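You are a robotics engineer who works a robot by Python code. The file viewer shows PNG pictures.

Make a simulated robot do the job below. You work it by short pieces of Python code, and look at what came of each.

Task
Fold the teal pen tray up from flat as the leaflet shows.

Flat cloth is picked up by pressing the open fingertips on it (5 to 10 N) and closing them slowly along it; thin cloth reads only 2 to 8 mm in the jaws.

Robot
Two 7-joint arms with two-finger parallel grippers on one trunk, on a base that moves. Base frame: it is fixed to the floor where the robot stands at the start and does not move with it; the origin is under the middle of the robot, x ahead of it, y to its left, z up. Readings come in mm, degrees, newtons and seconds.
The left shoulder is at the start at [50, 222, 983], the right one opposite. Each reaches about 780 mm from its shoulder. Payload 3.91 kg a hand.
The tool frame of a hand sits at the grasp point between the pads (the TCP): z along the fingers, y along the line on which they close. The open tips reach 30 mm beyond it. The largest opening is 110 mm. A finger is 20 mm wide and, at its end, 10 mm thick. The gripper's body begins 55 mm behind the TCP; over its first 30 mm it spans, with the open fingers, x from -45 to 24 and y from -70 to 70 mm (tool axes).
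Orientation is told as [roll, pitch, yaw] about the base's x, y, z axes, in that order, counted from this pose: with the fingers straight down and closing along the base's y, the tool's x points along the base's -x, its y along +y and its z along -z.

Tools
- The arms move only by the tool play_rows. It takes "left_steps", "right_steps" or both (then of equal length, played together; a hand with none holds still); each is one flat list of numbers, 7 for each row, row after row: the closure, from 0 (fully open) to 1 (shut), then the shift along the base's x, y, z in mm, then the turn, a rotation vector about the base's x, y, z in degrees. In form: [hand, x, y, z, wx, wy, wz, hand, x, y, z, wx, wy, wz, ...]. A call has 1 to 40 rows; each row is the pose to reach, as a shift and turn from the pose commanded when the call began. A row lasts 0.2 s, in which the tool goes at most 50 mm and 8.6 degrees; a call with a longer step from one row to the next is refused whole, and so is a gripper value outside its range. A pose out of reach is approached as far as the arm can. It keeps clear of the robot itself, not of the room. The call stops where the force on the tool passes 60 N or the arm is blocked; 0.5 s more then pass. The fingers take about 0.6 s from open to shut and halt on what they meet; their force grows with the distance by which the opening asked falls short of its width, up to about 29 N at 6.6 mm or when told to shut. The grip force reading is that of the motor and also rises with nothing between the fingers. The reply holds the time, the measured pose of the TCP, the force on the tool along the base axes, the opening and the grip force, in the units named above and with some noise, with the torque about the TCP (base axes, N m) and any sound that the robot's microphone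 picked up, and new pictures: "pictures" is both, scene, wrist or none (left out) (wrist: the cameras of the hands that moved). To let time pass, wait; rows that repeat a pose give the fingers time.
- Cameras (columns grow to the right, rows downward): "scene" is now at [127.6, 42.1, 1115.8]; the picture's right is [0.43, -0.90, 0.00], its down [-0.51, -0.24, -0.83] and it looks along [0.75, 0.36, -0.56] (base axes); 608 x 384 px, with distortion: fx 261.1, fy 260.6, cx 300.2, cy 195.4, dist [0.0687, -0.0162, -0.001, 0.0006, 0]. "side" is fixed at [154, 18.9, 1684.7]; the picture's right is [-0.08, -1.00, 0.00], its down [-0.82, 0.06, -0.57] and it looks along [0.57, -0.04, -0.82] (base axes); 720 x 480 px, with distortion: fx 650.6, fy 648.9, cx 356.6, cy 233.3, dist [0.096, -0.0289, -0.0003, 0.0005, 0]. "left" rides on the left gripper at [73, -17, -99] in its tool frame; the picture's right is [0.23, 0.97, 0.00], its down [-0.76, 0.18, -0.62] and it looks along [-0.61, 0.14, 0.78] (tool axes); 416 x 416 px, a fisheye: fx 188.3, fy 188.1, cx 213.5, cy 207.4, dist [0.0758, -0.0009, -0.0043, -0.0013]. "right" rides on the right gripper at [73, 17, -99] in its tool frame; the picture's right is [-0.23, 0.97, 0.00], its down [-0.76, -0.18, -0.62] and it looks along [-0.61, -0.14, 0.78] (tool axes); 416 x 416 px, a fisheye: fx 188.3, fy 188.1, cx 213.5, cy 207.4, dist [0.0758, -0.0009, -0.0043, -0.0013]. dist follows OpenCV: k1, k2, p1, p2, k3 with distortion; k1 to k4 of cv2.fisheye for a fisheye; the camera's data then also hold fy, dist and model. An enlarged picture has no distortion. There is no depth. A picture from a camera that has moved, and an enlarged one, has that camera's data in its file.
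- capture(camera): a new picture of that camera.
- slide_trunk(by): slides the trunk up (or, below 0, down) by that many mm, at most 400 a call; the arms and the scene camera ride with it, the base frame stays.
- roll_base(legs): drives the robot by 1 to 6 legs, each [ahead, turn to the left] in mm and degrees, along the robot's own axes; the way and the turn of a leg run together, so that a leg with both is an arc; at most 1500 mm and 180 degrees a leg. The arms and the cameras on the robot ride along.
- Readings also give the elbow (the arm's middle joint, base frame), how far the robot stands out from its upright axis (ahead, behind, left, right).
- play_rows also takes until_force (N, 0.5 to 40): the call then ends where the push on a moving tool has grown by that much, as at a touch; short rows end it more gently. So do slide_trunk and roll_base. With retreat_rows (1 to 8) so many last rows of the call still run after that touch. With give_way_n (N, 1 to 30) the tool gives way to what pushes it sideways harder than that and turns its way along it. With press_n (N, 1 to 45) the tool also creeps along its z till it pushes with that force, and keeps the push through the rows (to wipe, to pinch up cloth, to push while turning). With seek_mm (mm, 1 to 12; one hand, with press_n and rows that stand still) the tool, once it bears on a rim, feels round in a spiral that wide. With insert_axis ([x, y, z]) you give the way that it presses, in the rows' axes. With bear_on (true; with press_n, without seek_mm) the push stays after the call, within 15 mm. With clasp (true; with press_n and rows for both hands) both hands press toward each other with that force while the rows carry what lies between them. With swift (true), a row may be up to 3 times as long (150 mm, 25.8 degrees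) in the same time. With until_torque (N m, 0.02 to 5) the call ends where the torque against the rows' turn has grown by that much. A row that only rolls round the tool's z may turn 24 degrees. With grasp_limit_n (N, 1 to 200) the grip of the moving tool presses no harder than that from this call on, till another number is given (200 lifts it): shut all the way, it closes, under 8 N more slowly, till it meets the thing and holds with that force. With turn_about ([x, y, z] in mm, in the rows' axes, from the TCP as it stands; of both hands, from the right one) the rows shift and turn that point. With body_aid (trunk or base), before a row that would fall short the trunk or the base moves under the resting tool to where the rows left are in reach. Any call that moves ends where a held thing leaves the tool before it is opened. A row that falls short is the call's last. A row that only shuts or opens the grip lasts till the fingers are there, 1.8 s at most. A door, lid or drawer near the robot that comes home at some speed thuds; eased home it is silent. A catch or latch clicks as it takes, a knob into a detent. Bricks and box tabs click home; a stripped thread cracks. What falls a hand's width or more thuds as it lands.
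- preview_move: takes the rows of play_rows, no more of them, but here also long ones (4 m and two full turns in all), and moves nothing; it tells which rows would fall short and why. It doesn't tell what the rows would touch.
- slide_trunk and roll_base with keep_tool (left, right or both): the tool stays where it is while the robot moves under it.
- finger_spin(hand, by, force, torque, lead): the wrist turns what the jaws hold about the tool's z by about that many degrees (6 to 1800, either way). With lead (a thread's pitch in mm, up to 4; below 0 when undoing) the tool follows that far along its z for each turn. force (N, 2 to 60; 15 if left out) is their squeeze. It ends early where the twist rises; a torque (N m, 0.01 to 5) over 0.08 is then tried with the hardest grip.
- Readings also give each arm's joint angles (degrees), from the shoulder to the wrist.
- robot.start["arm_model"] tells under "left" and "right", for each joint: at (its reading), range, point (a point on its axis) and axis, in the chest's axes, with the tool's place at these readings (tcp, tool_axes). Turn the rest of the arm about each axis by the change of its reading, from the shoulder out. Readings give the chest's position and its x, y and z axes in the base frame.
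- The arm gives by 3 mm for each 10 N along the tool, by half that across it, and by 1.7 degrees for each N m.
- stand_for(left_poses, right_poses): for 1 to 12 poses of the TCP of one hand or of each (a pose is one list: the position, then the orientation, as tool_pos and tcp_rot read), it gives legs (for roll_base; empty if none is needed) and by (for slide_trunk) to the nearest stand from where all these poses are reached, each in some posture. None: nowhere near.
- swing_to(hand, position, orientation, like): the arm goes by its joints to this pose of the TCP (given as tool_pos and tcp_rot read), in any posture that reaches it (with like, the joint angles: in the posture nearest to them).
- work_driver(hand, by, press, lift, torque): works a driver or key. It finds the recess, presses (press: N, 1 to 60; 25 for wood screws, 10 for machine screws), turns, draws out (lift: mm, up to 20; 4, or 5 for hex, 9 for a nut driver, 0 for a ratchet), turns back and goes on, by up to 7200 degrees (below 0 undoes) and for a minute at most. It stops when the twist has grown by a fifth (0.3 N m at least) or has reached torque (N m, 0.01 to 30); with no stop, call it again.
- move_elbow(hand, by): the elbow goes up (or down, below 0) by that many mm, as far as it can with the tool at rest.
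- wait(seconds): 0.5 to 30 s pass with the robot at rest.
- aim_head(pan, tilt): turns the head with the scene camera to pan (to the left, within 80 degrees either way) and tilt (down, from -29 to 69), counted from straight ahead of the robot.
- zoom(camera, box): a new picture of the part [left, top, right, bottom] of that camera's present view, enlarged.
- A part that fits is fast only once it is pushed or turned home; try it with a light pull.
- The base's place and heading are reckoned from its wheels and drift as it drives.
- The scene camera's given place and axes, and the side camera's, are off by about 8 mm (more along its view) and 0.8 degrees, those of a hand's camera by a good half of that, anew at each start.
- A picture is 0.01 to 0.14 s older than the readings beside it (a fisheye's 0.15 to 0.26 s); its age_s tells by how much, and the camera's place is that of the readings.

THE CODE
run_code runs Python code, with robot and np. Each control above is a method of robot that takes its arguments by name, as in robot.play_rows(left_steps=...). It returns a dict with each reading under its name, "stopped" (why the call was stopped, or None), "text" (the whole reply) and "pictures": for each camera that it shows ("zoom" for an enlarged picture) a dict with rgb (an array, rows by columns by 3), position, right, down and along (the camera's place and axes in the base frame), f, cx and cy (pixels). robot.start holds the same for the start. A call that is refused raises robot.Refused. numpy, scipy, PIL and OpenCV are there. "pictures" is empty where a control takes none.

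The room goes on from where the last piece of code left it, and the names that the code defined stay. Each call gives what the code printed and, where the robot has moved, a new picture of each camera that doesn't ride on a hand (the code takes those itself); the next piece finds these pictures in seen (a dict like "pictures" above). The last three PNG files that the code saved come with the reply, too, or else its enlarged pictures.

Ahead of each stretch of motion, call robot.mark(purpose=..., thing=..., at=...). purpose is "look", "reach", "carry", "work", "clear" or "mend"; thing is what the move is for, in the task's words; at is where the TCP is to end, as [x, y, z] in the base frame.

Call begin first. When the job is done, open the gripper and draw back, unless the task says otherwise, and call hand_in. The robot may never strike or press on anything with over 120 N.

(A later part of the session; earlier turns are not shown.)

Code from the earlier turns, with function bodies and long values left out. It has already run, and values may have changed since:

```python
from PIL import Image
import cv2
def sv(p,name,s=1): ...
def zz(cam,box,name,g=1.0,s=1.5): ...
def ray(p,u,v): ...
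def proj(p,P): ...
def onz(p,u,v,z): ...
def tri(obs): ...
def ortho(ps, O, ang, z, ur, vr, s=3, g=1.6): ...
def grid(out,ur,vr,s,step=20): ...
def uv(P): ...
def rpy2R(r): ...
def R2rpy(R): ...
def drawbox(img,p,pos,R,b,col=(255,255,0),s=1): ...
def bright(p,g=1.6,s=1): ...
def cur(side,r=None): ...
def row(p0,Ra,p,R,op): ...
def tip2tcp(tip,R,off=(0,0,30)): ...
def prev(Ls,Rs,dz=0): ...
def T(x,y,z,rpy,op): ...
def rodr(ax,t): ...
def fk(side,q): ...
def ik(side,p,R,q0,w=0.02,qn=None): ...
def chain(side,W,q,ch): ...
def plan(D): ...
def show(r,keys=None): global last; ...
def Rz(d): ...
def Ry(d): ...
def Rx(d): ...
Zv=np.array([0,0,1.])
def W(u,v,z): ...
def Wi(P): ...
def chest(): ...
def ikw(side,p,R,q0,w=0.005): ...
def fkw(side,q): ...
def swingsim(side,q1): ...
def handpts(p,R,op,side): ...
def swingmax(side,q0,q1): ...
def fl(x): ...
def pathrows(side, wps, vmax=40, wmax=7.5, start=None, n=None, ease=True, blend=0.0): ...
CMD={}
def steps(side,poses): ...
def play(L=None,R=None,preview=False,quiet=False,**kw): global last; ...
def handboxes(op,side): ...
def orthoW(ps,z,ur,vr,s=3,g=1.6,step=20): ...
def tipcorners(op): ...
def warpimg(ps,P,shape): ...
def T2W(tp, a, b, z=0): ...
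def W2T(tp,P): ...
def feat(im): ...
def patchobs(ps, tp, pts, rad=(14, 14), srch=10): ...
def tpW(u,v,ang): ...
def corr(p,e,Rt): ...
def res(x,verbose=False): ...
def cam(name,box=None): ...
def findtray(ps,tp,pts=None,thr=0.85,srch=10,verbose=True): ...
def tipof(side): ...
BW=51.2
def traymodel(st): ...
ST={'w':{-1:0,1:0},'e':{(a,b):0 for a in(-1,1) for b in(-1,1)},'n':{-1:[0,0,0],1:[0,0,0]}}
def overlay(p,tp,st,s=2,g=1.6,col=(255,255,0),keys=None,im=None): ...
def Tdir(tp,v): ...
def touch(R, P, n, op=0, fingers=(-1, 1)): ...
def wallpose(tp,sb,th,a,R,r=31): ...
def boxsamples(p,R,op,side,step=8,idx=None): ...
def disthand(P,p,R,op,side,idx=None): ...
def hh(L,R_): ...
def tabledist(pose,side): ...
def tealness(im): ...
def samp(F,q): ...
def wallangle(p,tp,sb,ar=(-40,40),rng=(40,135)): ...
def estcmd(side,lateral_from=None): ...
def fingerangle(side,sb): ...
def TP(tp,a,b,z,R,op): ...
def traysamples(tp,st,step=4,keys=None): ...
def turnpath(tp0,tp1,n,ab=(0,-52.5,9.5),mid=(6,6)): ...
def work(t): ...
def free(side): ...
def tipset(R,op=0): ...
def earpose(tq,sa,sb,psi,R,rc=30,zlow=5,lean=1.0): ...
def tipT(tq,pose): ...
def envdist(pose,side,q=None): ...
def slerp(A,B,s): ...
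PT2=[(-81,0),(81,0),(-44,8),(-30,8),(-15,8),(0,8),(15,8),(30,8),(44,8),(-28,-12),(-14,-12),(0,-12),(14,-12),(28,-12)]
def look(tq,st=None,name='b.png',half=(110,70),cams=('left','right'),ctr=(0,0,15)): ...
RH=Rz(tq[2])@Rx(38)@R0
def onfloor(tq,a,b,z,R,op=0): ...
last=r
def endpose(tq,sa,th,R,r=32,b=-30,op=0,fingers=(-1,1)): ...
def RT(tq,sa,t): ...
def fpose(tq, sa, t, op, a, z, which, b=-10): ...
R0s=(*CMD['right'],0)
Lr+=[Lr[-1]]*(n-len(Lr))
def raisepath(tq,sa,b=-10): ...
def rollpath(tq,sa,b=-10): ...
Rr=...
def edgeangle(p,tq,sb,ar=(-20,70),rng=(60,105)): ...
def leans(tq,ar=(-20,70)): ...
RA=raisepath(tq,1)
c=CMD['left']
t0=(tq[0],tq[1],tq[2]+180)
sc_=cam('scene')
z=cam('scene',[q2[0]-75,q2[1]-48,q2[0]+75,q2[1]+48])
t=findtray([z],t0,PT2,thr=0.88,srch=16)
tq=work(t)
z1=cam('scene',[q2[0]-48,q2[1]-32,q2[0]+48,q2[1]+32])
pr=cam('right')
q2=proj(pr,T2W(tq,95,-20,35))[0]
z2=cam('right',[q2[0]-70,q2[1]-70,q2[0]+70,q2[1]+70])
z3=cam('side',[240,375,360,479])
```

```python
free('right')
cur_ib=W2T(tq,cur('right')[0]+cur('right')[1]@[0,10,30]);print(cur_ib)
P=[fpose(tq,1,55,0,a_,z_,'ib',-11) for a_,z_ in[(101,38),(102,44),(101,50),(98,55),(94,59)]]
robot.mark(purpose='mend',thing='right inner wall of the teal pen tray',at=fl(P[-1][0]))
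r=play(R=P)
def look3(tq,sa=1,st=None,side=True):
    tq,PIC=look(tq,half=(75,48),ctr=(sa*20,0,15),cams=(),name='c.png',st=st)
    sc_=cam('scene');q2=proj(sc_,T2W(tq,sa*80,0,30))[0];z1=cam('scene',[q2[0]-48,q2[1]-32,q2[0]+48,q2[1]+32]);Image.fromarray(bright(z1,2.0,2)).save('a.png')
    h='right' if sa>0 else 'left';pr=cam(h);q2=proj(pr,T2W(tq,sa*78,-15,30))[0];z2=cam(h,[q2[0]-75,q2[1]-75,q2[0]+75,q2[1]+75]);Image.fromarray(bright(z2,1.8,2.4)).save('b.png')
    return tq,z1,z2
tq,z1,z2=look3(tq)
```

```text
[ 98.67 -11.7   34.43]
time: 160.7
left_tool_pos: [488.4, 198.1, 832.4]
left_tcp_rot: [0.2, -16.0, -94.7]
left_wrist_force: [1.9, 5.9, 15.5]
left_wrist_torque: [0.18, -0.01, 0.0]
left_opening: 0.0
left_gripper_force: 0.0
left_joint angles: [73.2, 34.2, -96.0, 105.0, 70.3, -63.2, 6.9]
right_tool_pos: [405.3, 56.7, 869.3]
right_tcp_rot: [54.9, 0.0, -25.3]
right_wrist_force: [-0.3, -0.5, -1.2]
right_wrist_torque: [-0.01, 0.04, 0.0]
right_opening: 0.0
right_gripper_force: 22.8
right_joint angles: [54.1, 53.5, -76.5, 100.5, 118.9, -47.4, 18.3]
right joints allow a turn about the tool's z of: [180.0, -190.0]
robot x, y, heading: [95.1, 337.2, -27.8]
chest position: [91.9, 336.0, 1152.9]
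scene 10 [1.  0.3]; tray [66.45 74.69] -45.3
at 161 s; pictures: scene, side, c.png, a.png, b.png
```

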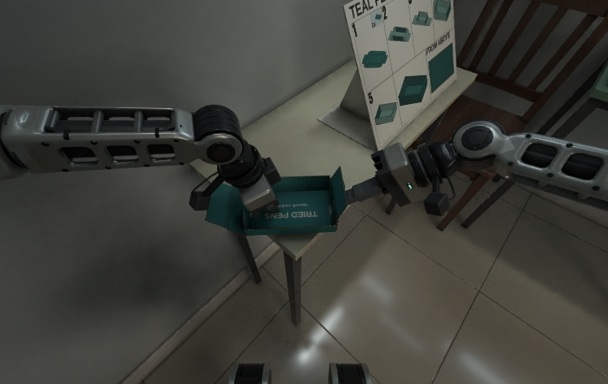

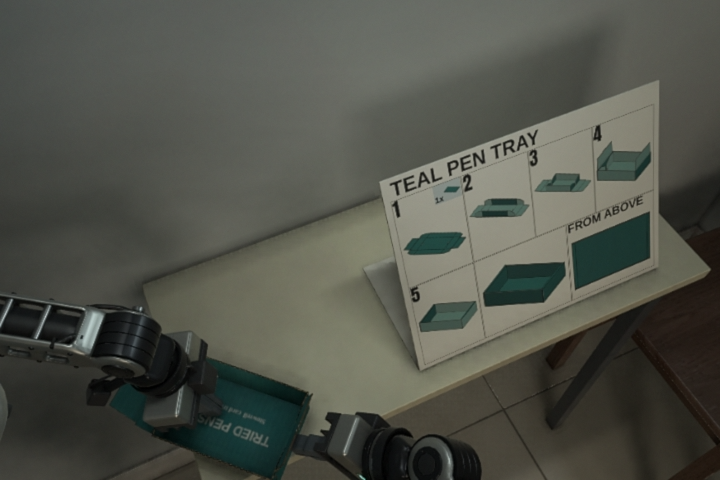

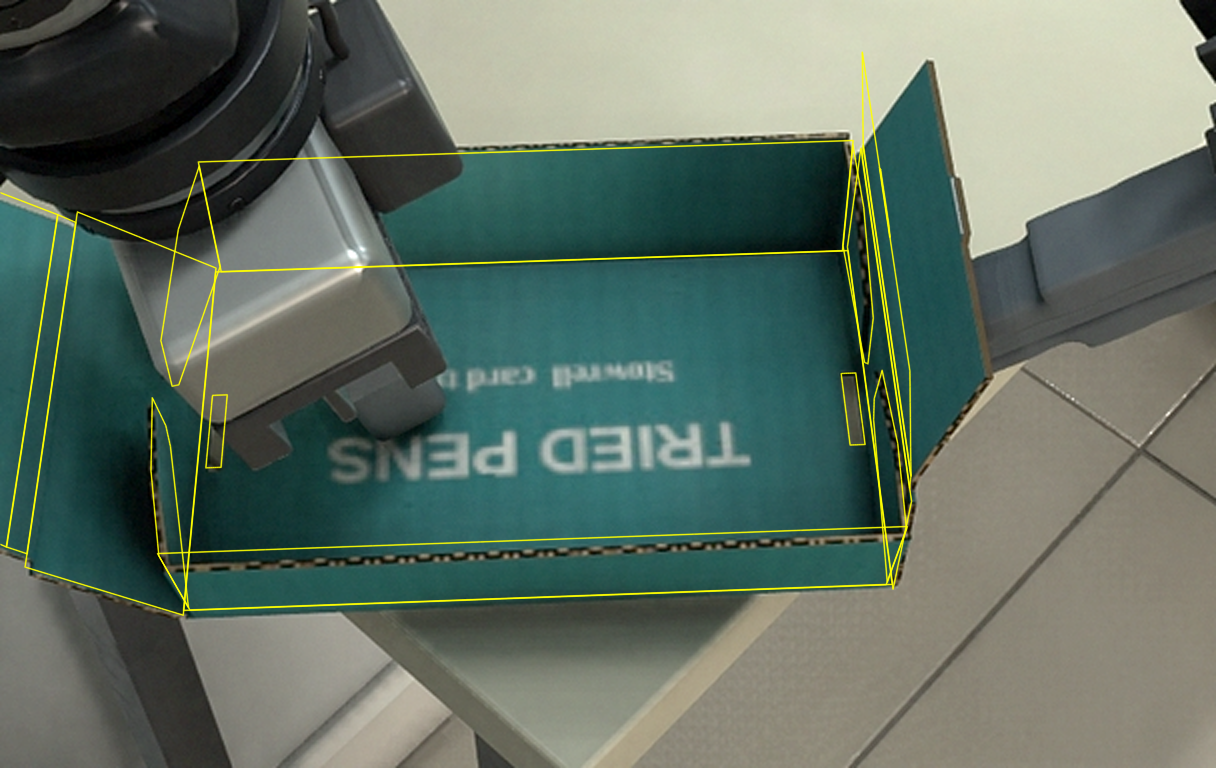

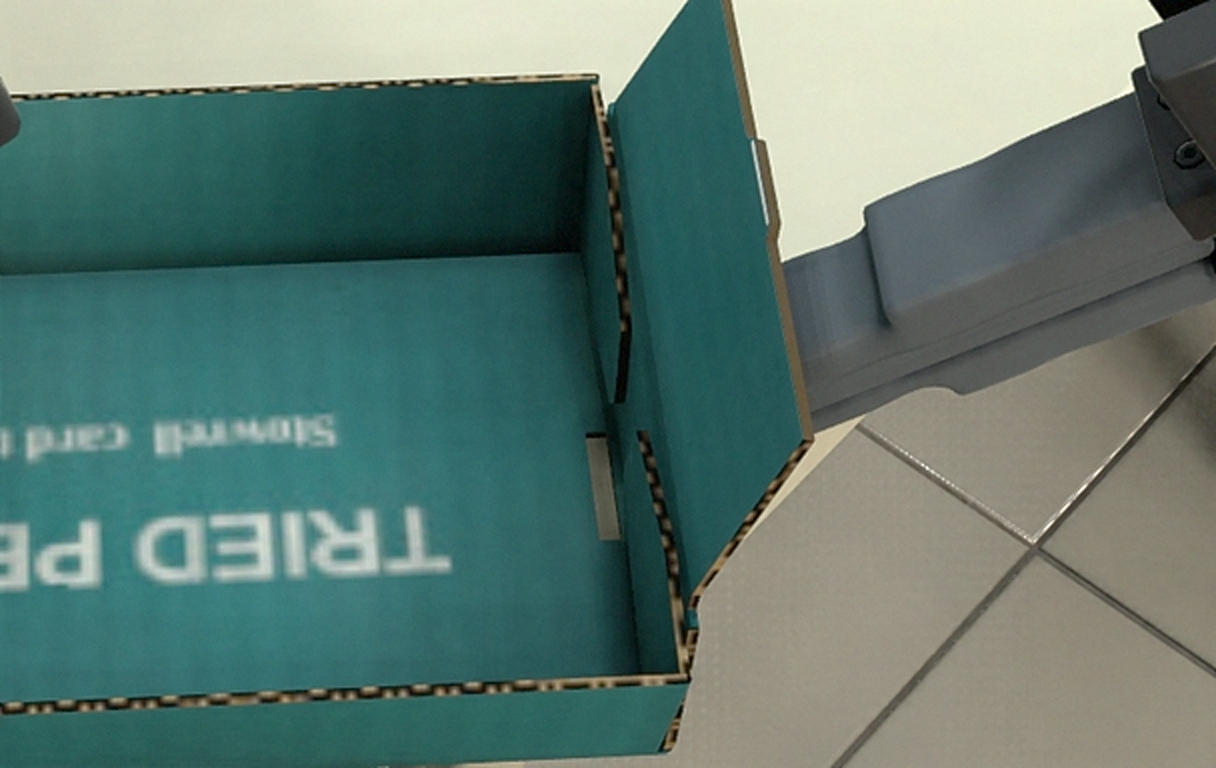

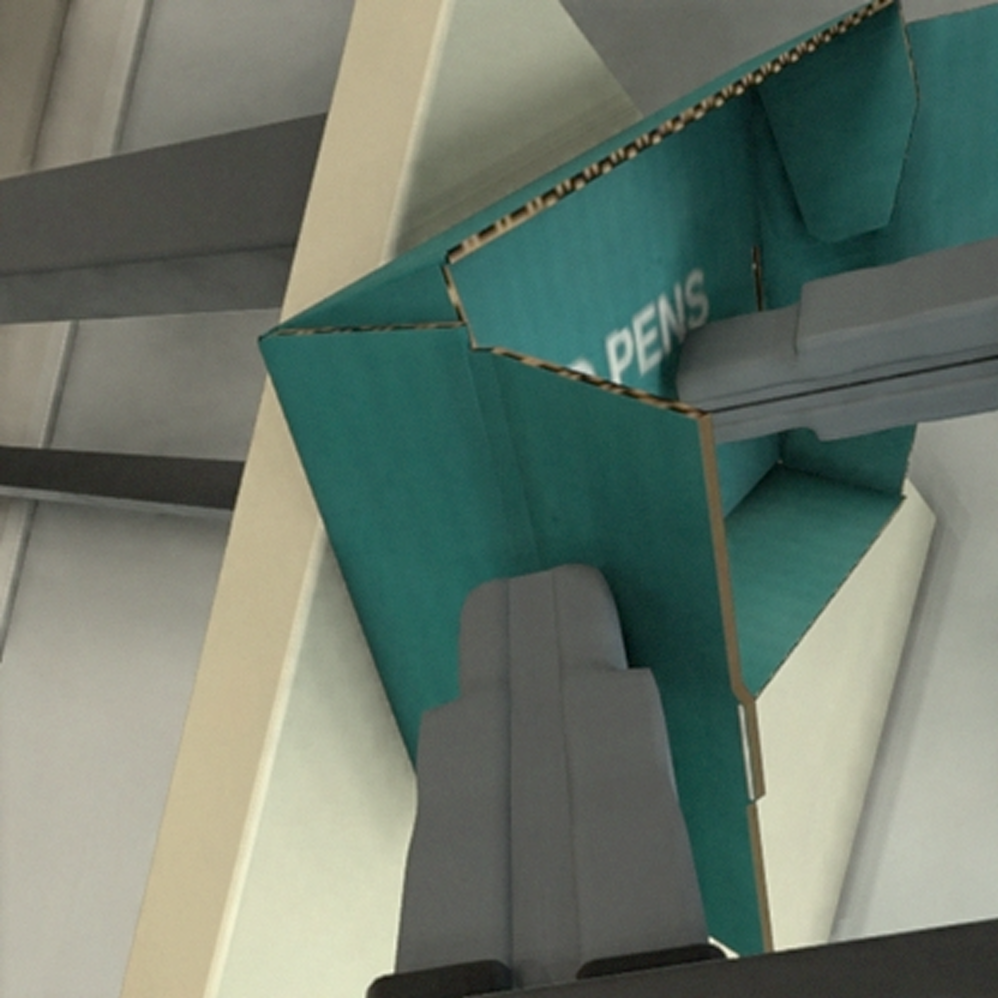

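```python
ST['w']={-1:77,1:82};ST['n'][1]=[90,-10,-14]
Image.fromarray(overlay(z2,tq,ST,2.4,1.8)).save('b.png')
im=overlay(z1,tq,ST,2,2.0)
for b in handboxes(0,'right')[:4]: drawbox(im,z1,*cur('right'),b,(255,0,0),s=2)
Image.fromarray(im).save('a.png')
def rollpath(tq,sa,b=-8,ao=88.3):
    return [fpose(tq,sa,t,op,ao+da,z_,'op',b) for t,op,da,z_ in[(53,29,1.5,29),(46,33,0,29),(38,36,0,29),(30,38,0,29),(22,38,0,29),(14,37,0,28),(7,35,0,25),(2,33,0,21),(0,30,0,16),(0,26,0,12)]]
RO=[fpose(tq,1,55,op,a_,z_,'ib',-10) for op,a_,z_ in[(8,88,62),(17,81,62),(24,73,61)]]+rollpath(tq,1)
Lp=(*cur('left'),0);print([round(hh(Lp,w)) for w in RO]);play(R=RO,preview=True)
```

```text
[103, 96, 89, 83, 76, 72, 68, 62, 52, 39, 30, 26, 27]
preview 13 every row is in reach
at 161 s; pictures: scene, side, b.png, a.png
```

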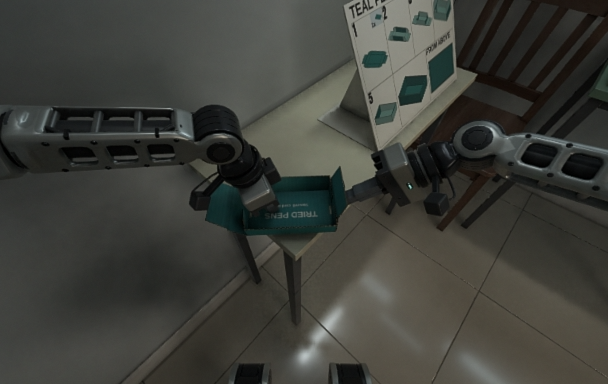

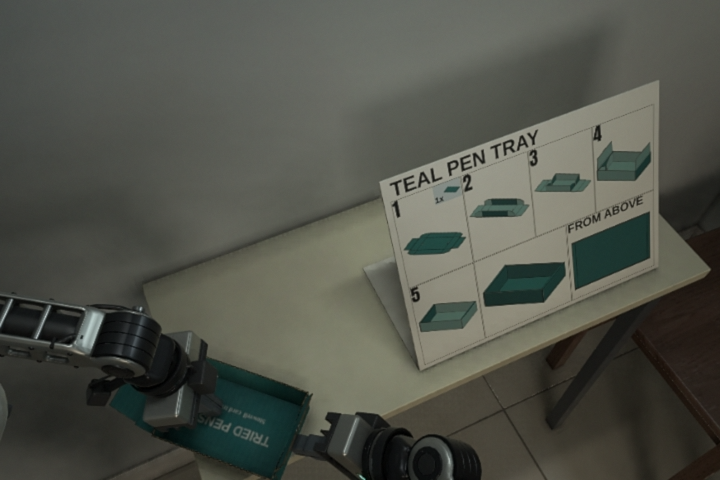

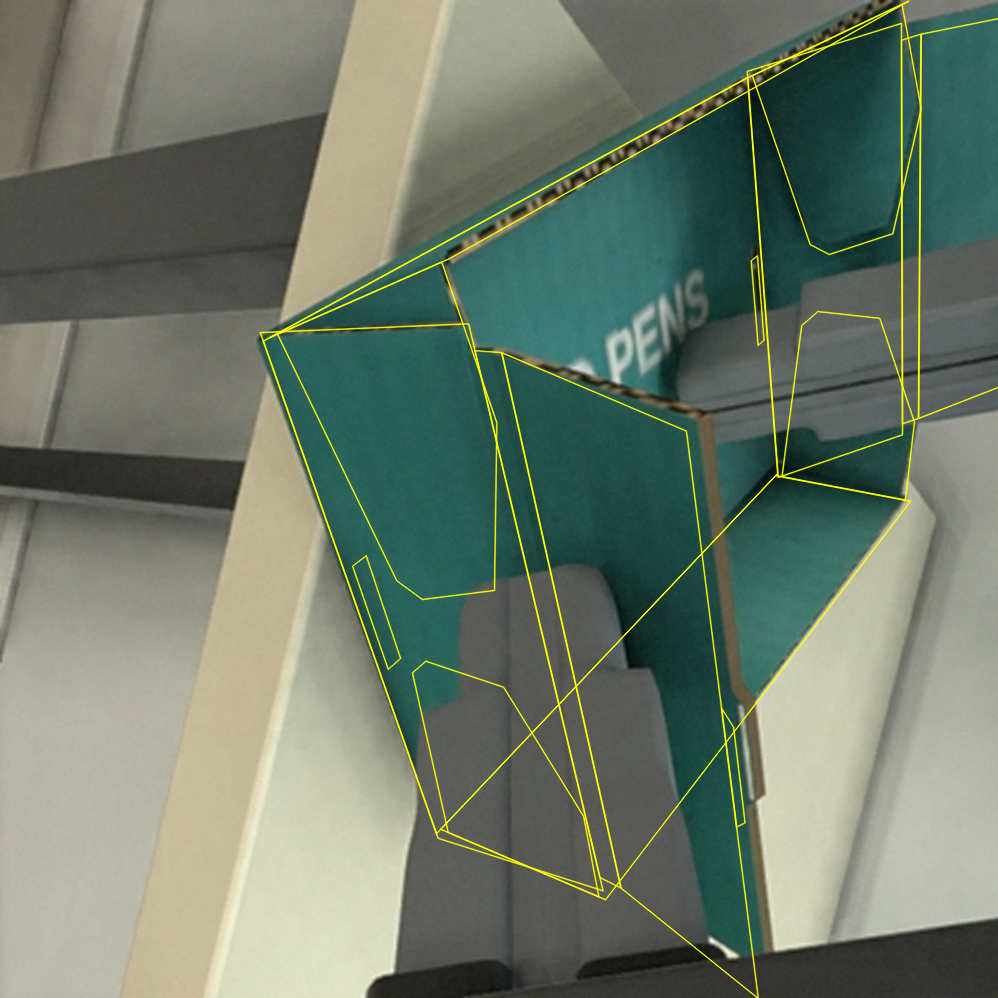

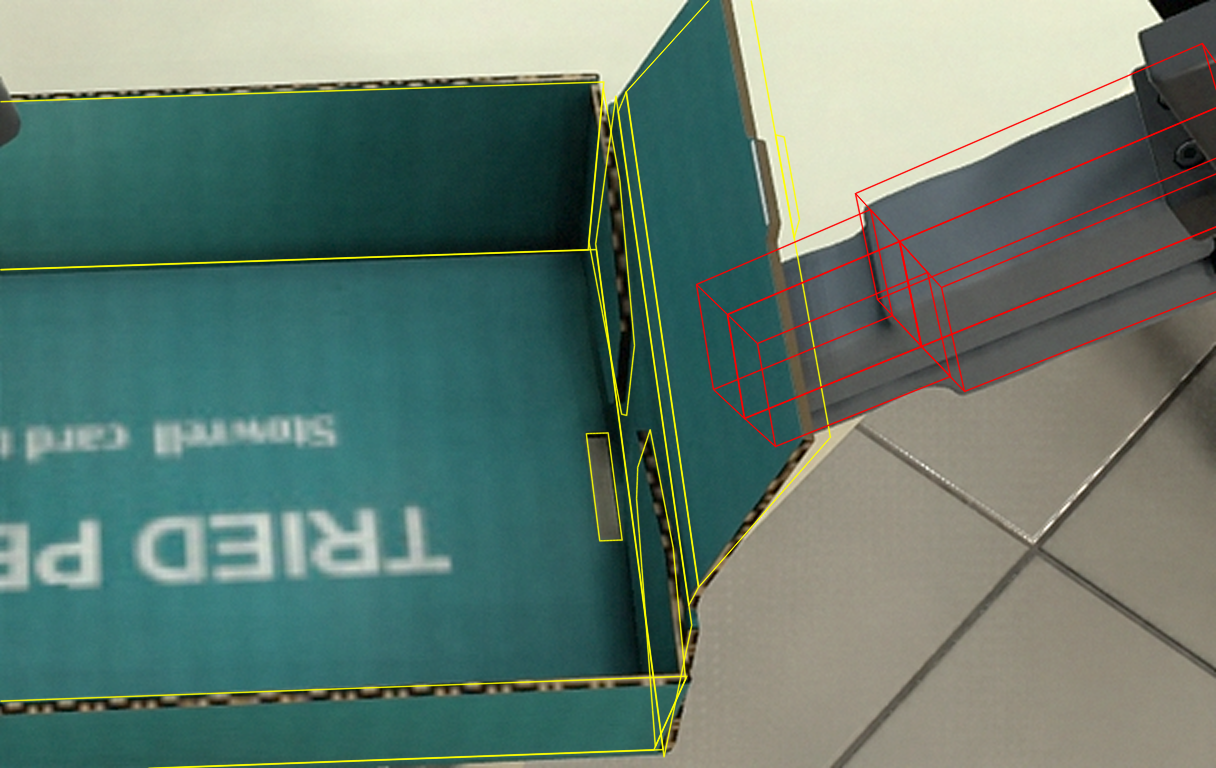

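```python
robot.mark(purpose='work',thing='right inner wall of the teal pen tray',at=fl(RO[-1][0]))
r=play(R=RO[:9])
print(cur('right')[0]-RO[8][0])
ST['n'][1]=[89,55,45]
tq,z1,z2=look3(tq)
```

```text
time: 162.8
left_tool_pos: [488.4, 198.0, 832.4]
left_tcp_rot: [0.2, -16.1, -94.8]
left_wrist_force: [0.7, 4.1, 15.2]
left_wrist_torque: [0.16, -0.06, 0.01]
left_opening: 0.0
left_gripper_force: 0.0
left_joint angles: [73.2, 34.2, -96.0, 105.0, 70.2, -63.1, 6.9]
right_tool_pos: [426.7, 97.1, 864.2]
right_tcp_rot: [13.9, 0.0, -25.5]
right_wrist_force: [-1.4, 0.4, 4.7]
right_wrist_torque: [0.03, -0.01, 0.0]
right_opening: 36.3
right_gripper_force: 0.1
right_joint angles: [78.9, 32.7, -96.4, 103.4, 83.1, -67.3, 68.7]
right joints allow a turn about the tool's z of: [100.0, -240.0]
robot x, y, heading: [95.1, 337.2, -27.8]
chest position: [91.8, 336.3, 1152.7]
[-0.35  2.51  0.62]
scene 7 [ 0.3 -0. ]; tray [66.57 74.52] -44.8
at 163 s; pictures: scene, side, c.png, a.png, b.png
```

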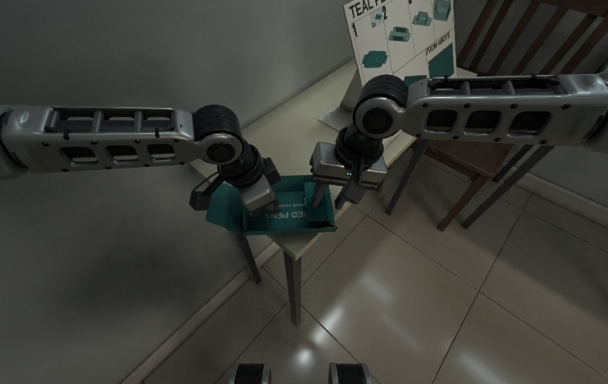

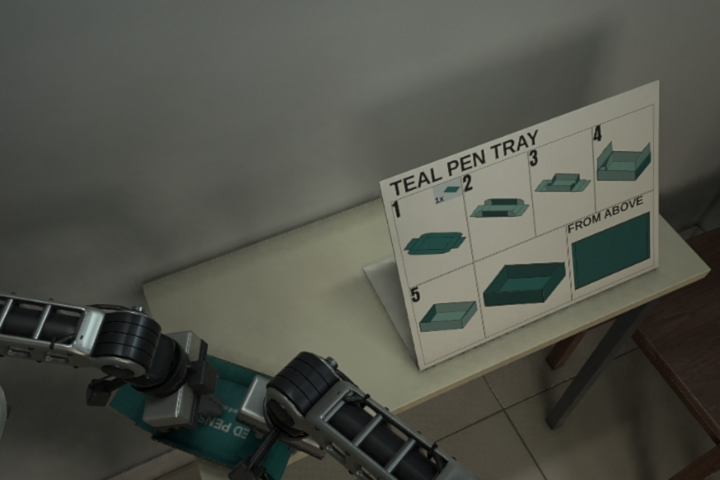

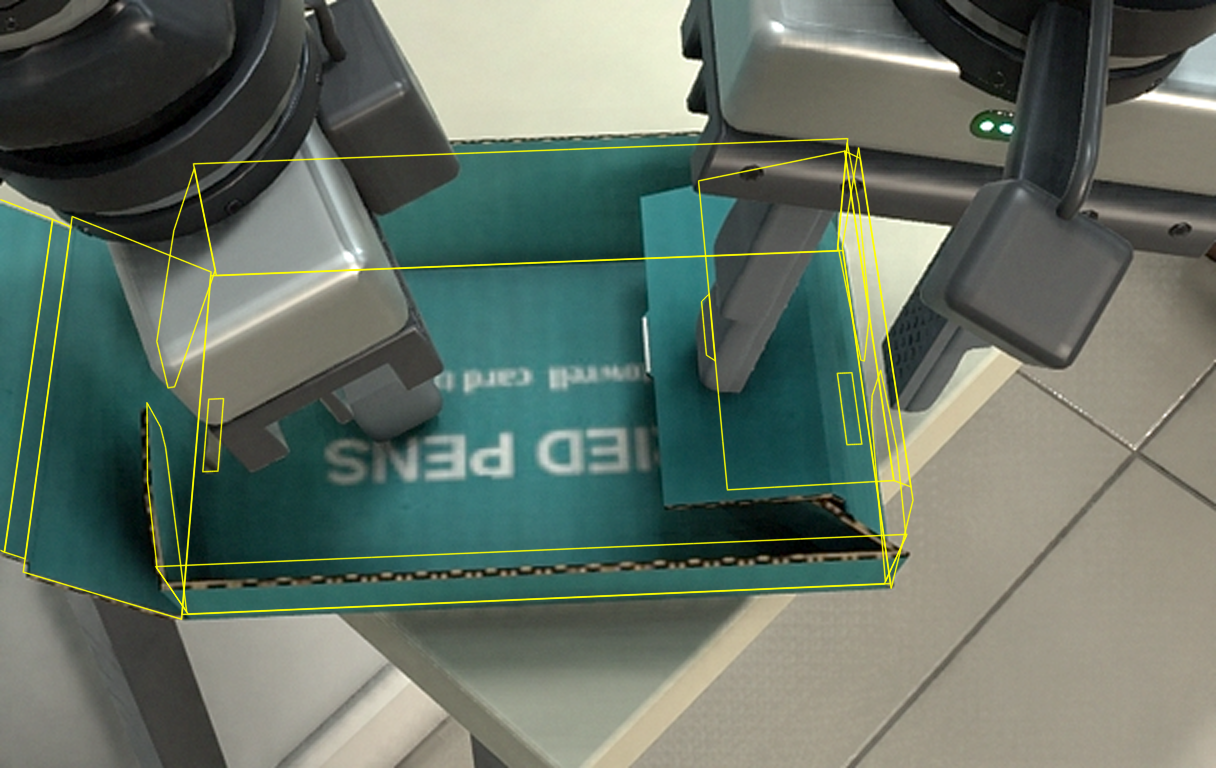

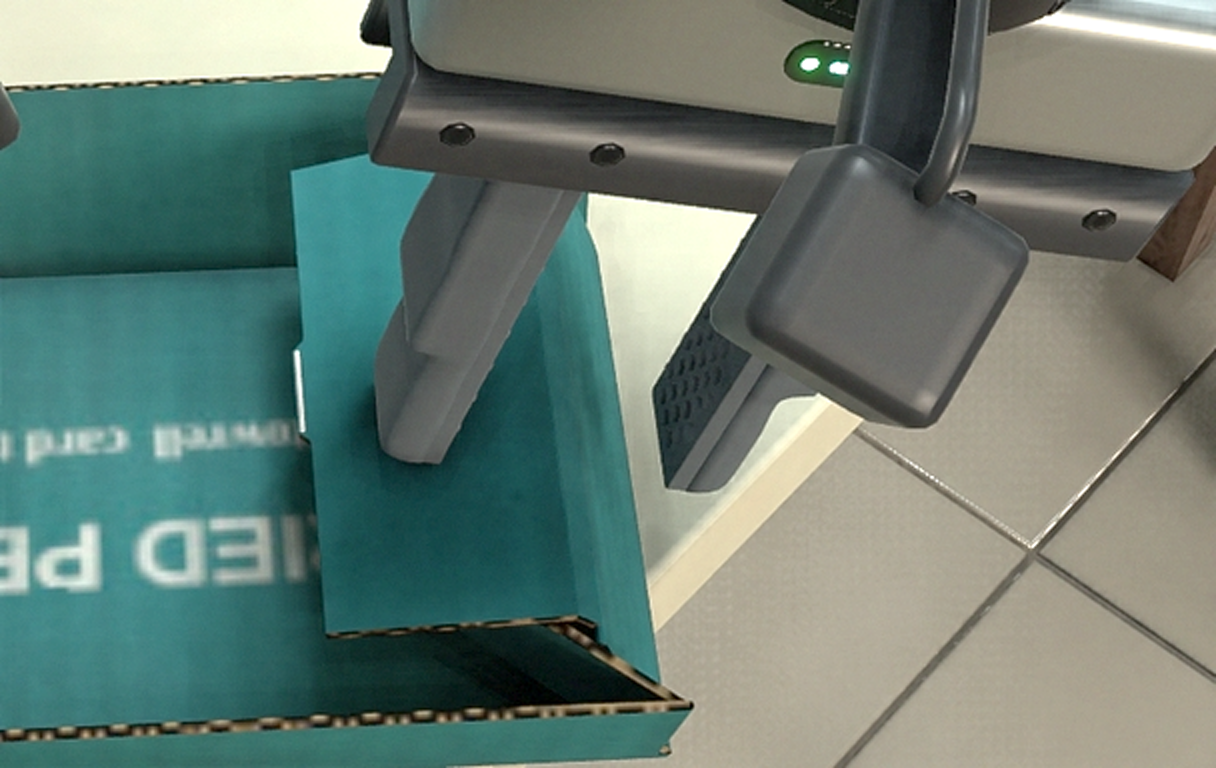

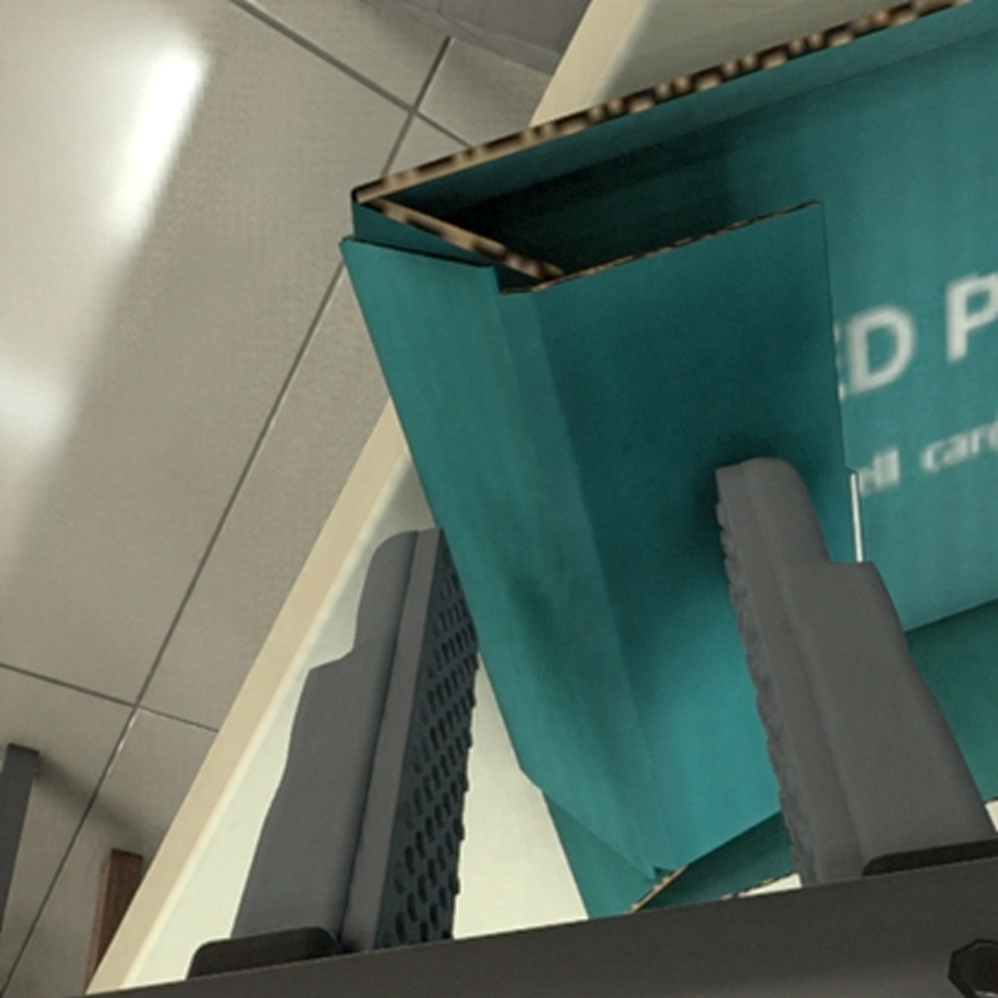

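```python
def corner(side,which):
    p,R=cur(side);op=last[side+'_opening'];sa=1 if side=='right' else -1
    return W2T(tq,p+R@[0,{'ib':op/2+10,'ip':op/2,'op':-op/2}[which]*sa,30])
print(corner('right','ip'),corner('right','op'))
p,R=cur('right');CMD['right']=(p-np.array([-0.5,0,1.2]),R)
P=[fpose(tq,1,14,op,a_,z_,'ip',-8) for op,a_,z_ in[(35,54,42),(31,59,46),(27,64,48),(23,68,49)]]
robot.mark(purpose='mend',thing='right end wall of the teal pen tray',at=fl(P[-1][0]))
r=play(R=P)
print(corner('right','ip'),corner('right','op'))
ST['n'][1]=[89,45,30]
tq,z1,z2=look3(tq)
print(leans(tq,(-10,40)))
```

```text
[50.39 -9.78 37.44] [ 85.63 -10.02  28.72]
time: 164.8
left_tool_pos: [488.3, 197.8, 832.4]
left_tcp_rot: [0.2, -16.1, -94.8]
left_wrist_force: [0.4, 4.8, 14.9]
left_wrist_torque: [0.15, -0.04, 0.01]
left_opening: 0.0
left_gripper_force: 0.1
left_joint angles: [73.2, 34.2, -96.0, 105.0, 70.2, -63.1, 6.9]
right_tool_pos: [424.2, 85.0, 876.6]
right_tcp_rot: [14.3, 0.1, -25.1]
right_wrist_force: [0.7, 0.3, 1.1]
right_wrist_torque: [0.05, 0.02, -0.01]
right_opening: 22.9
right_gripper_force: 0.7
right_joint angles: [80.9, 34.9, -96.4, 104.3, 85.8, -67.6, 66.4]
right joints allow a turn about the tool's z of: [100.0, -230.0]
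robot x, y, heading: [95.1, 337.2, -27.8]
chest position: [91.7, 336.1, 1152.5]
[68.73 -7.13 48.36] [90.92 -7.14 42.7 ]
scene 9 [ 0.3 -0. ]; tray [66.71 74.38] -44.7
(68.5, 74.0)
at 165 s; pictures: scene, side, c.png, a.png, b.png
```

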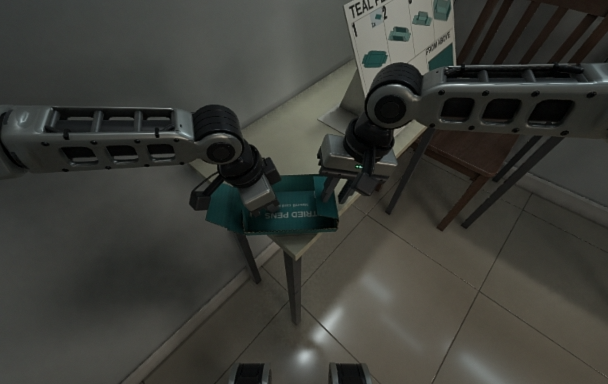

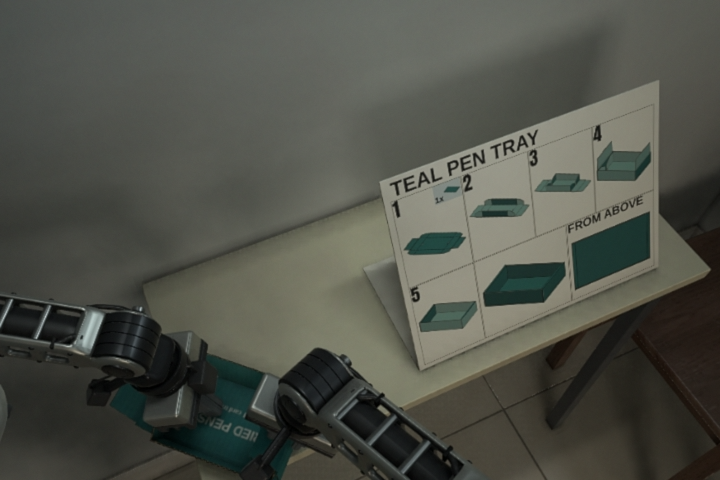

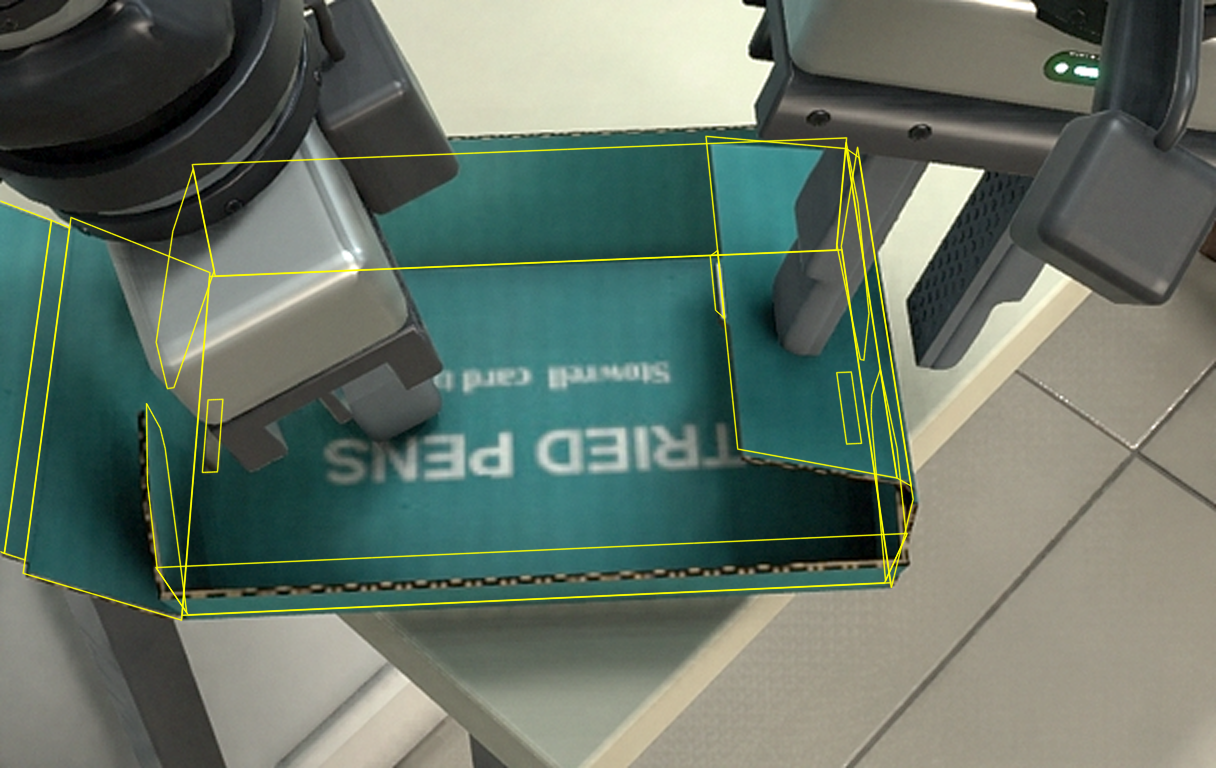

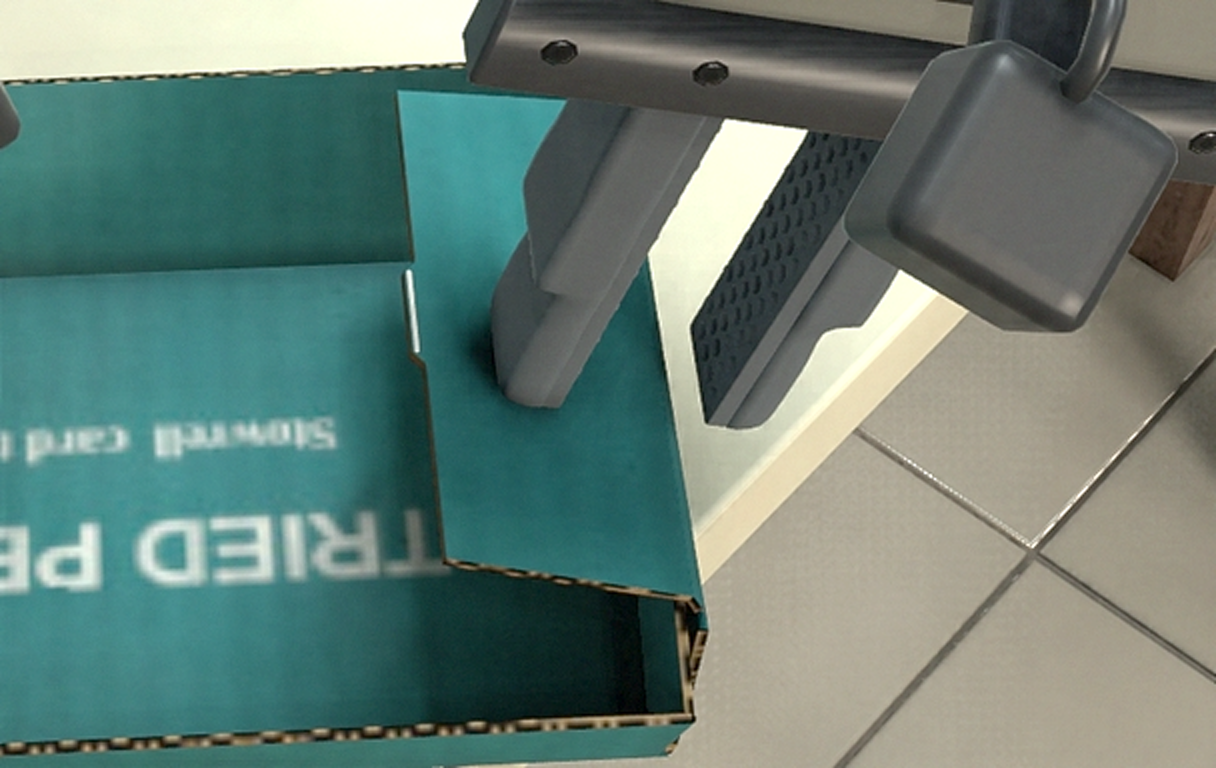

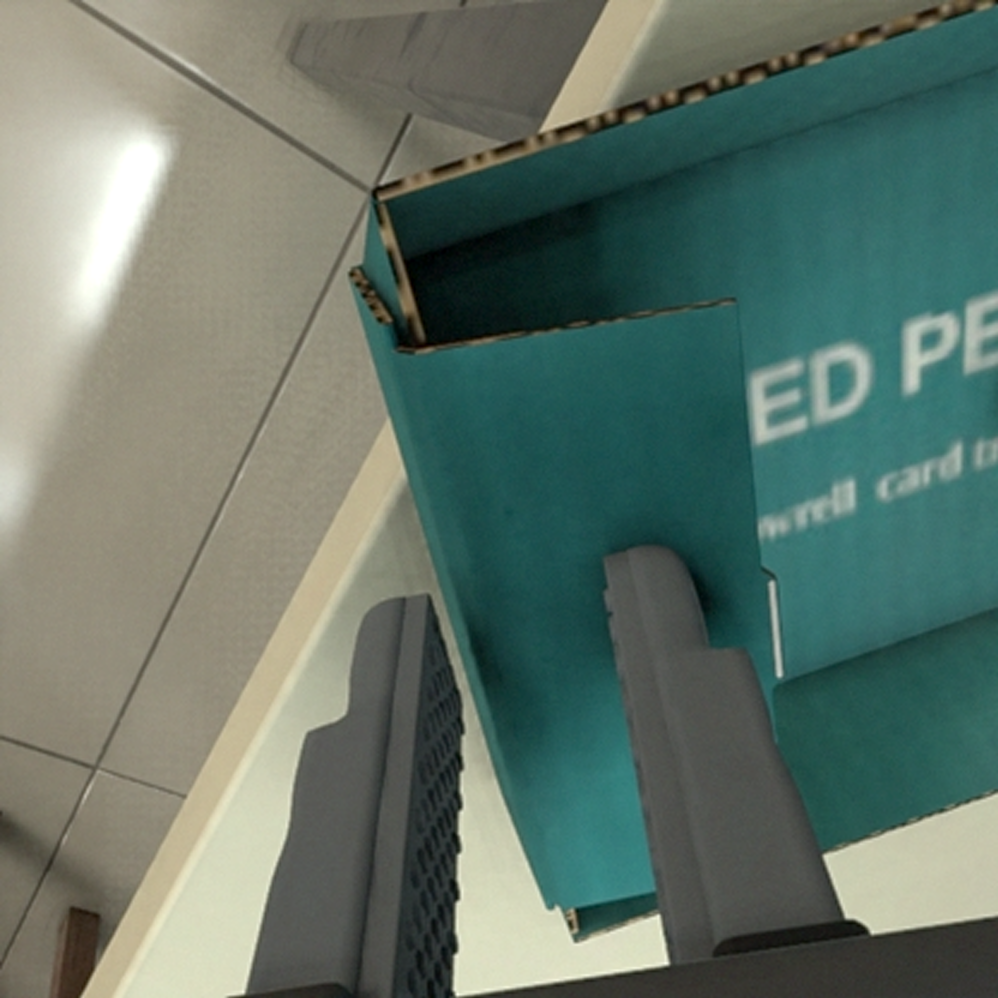

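```python
free('right')
P=[fpose(tq,1,t,op,a_,z_,'ip',-7) for t,op,a_,z_ in[(12,21,68.8,43),(8,19.5,69.3,37.5),(4,17,71.3,32.3),(0,14.5,73.5,28.5)]]
robot.mark(purpose='work',thing='right inner wall of the teal pen tray',at=fl(P[-1][0]))
r=play(R=P)
print(corner('right','ip'),corner('right','op'))
ST['n'][1]=[89,78,72]
tq,z1,z2=look3(tq)
print(leans(tq,(-10,30)))
```

```text
time: 166.0
left_tool_pos: [488.2, 197.9, 832.4]
left_tcp_rot: [0.4, -16.2, -94.8]
left_wrist_force: [3.5, 2.9, 13.7]
left_wrist_torque: [0.13, -0.1, 0.02]
left_opening: 0.0
left_gripper_force: 0.2
left_joint angles: [73.1, 34.2, -96.0, 104.9, 70.0, -62.9, 6.9]
right_tool_pos: [428.6, 92.3, 870.6]
right_tcp_rot: [0.1, -0.4, -25.0]
right_wrist_force: [-3.9, 2.4, 24.0]
right_wrist_torque: [-0.01, 0.18, -0.06]
right_opening: 15.0
right_gripper_force: 0.2
right_joint angles: [84.0, 24.8, -100.4, 100.0, 82.2, -78.2, 73.8]
right joints allow a turn about the tool's z of: [100.0, -240.0]
robot x, y, heading: [95.1, 337.2, -27.8]
chest position: [89.7, 336.3, 1154.0]
[71.   -6.2  38.61] [86.   -6.21 38.59]
scene 9 [0. 0.]; tray [66.71 74.38] -44.7
(68.5, 74.0)
at 166 s; pictures: scene, side, c.png, a.png, b.png
```

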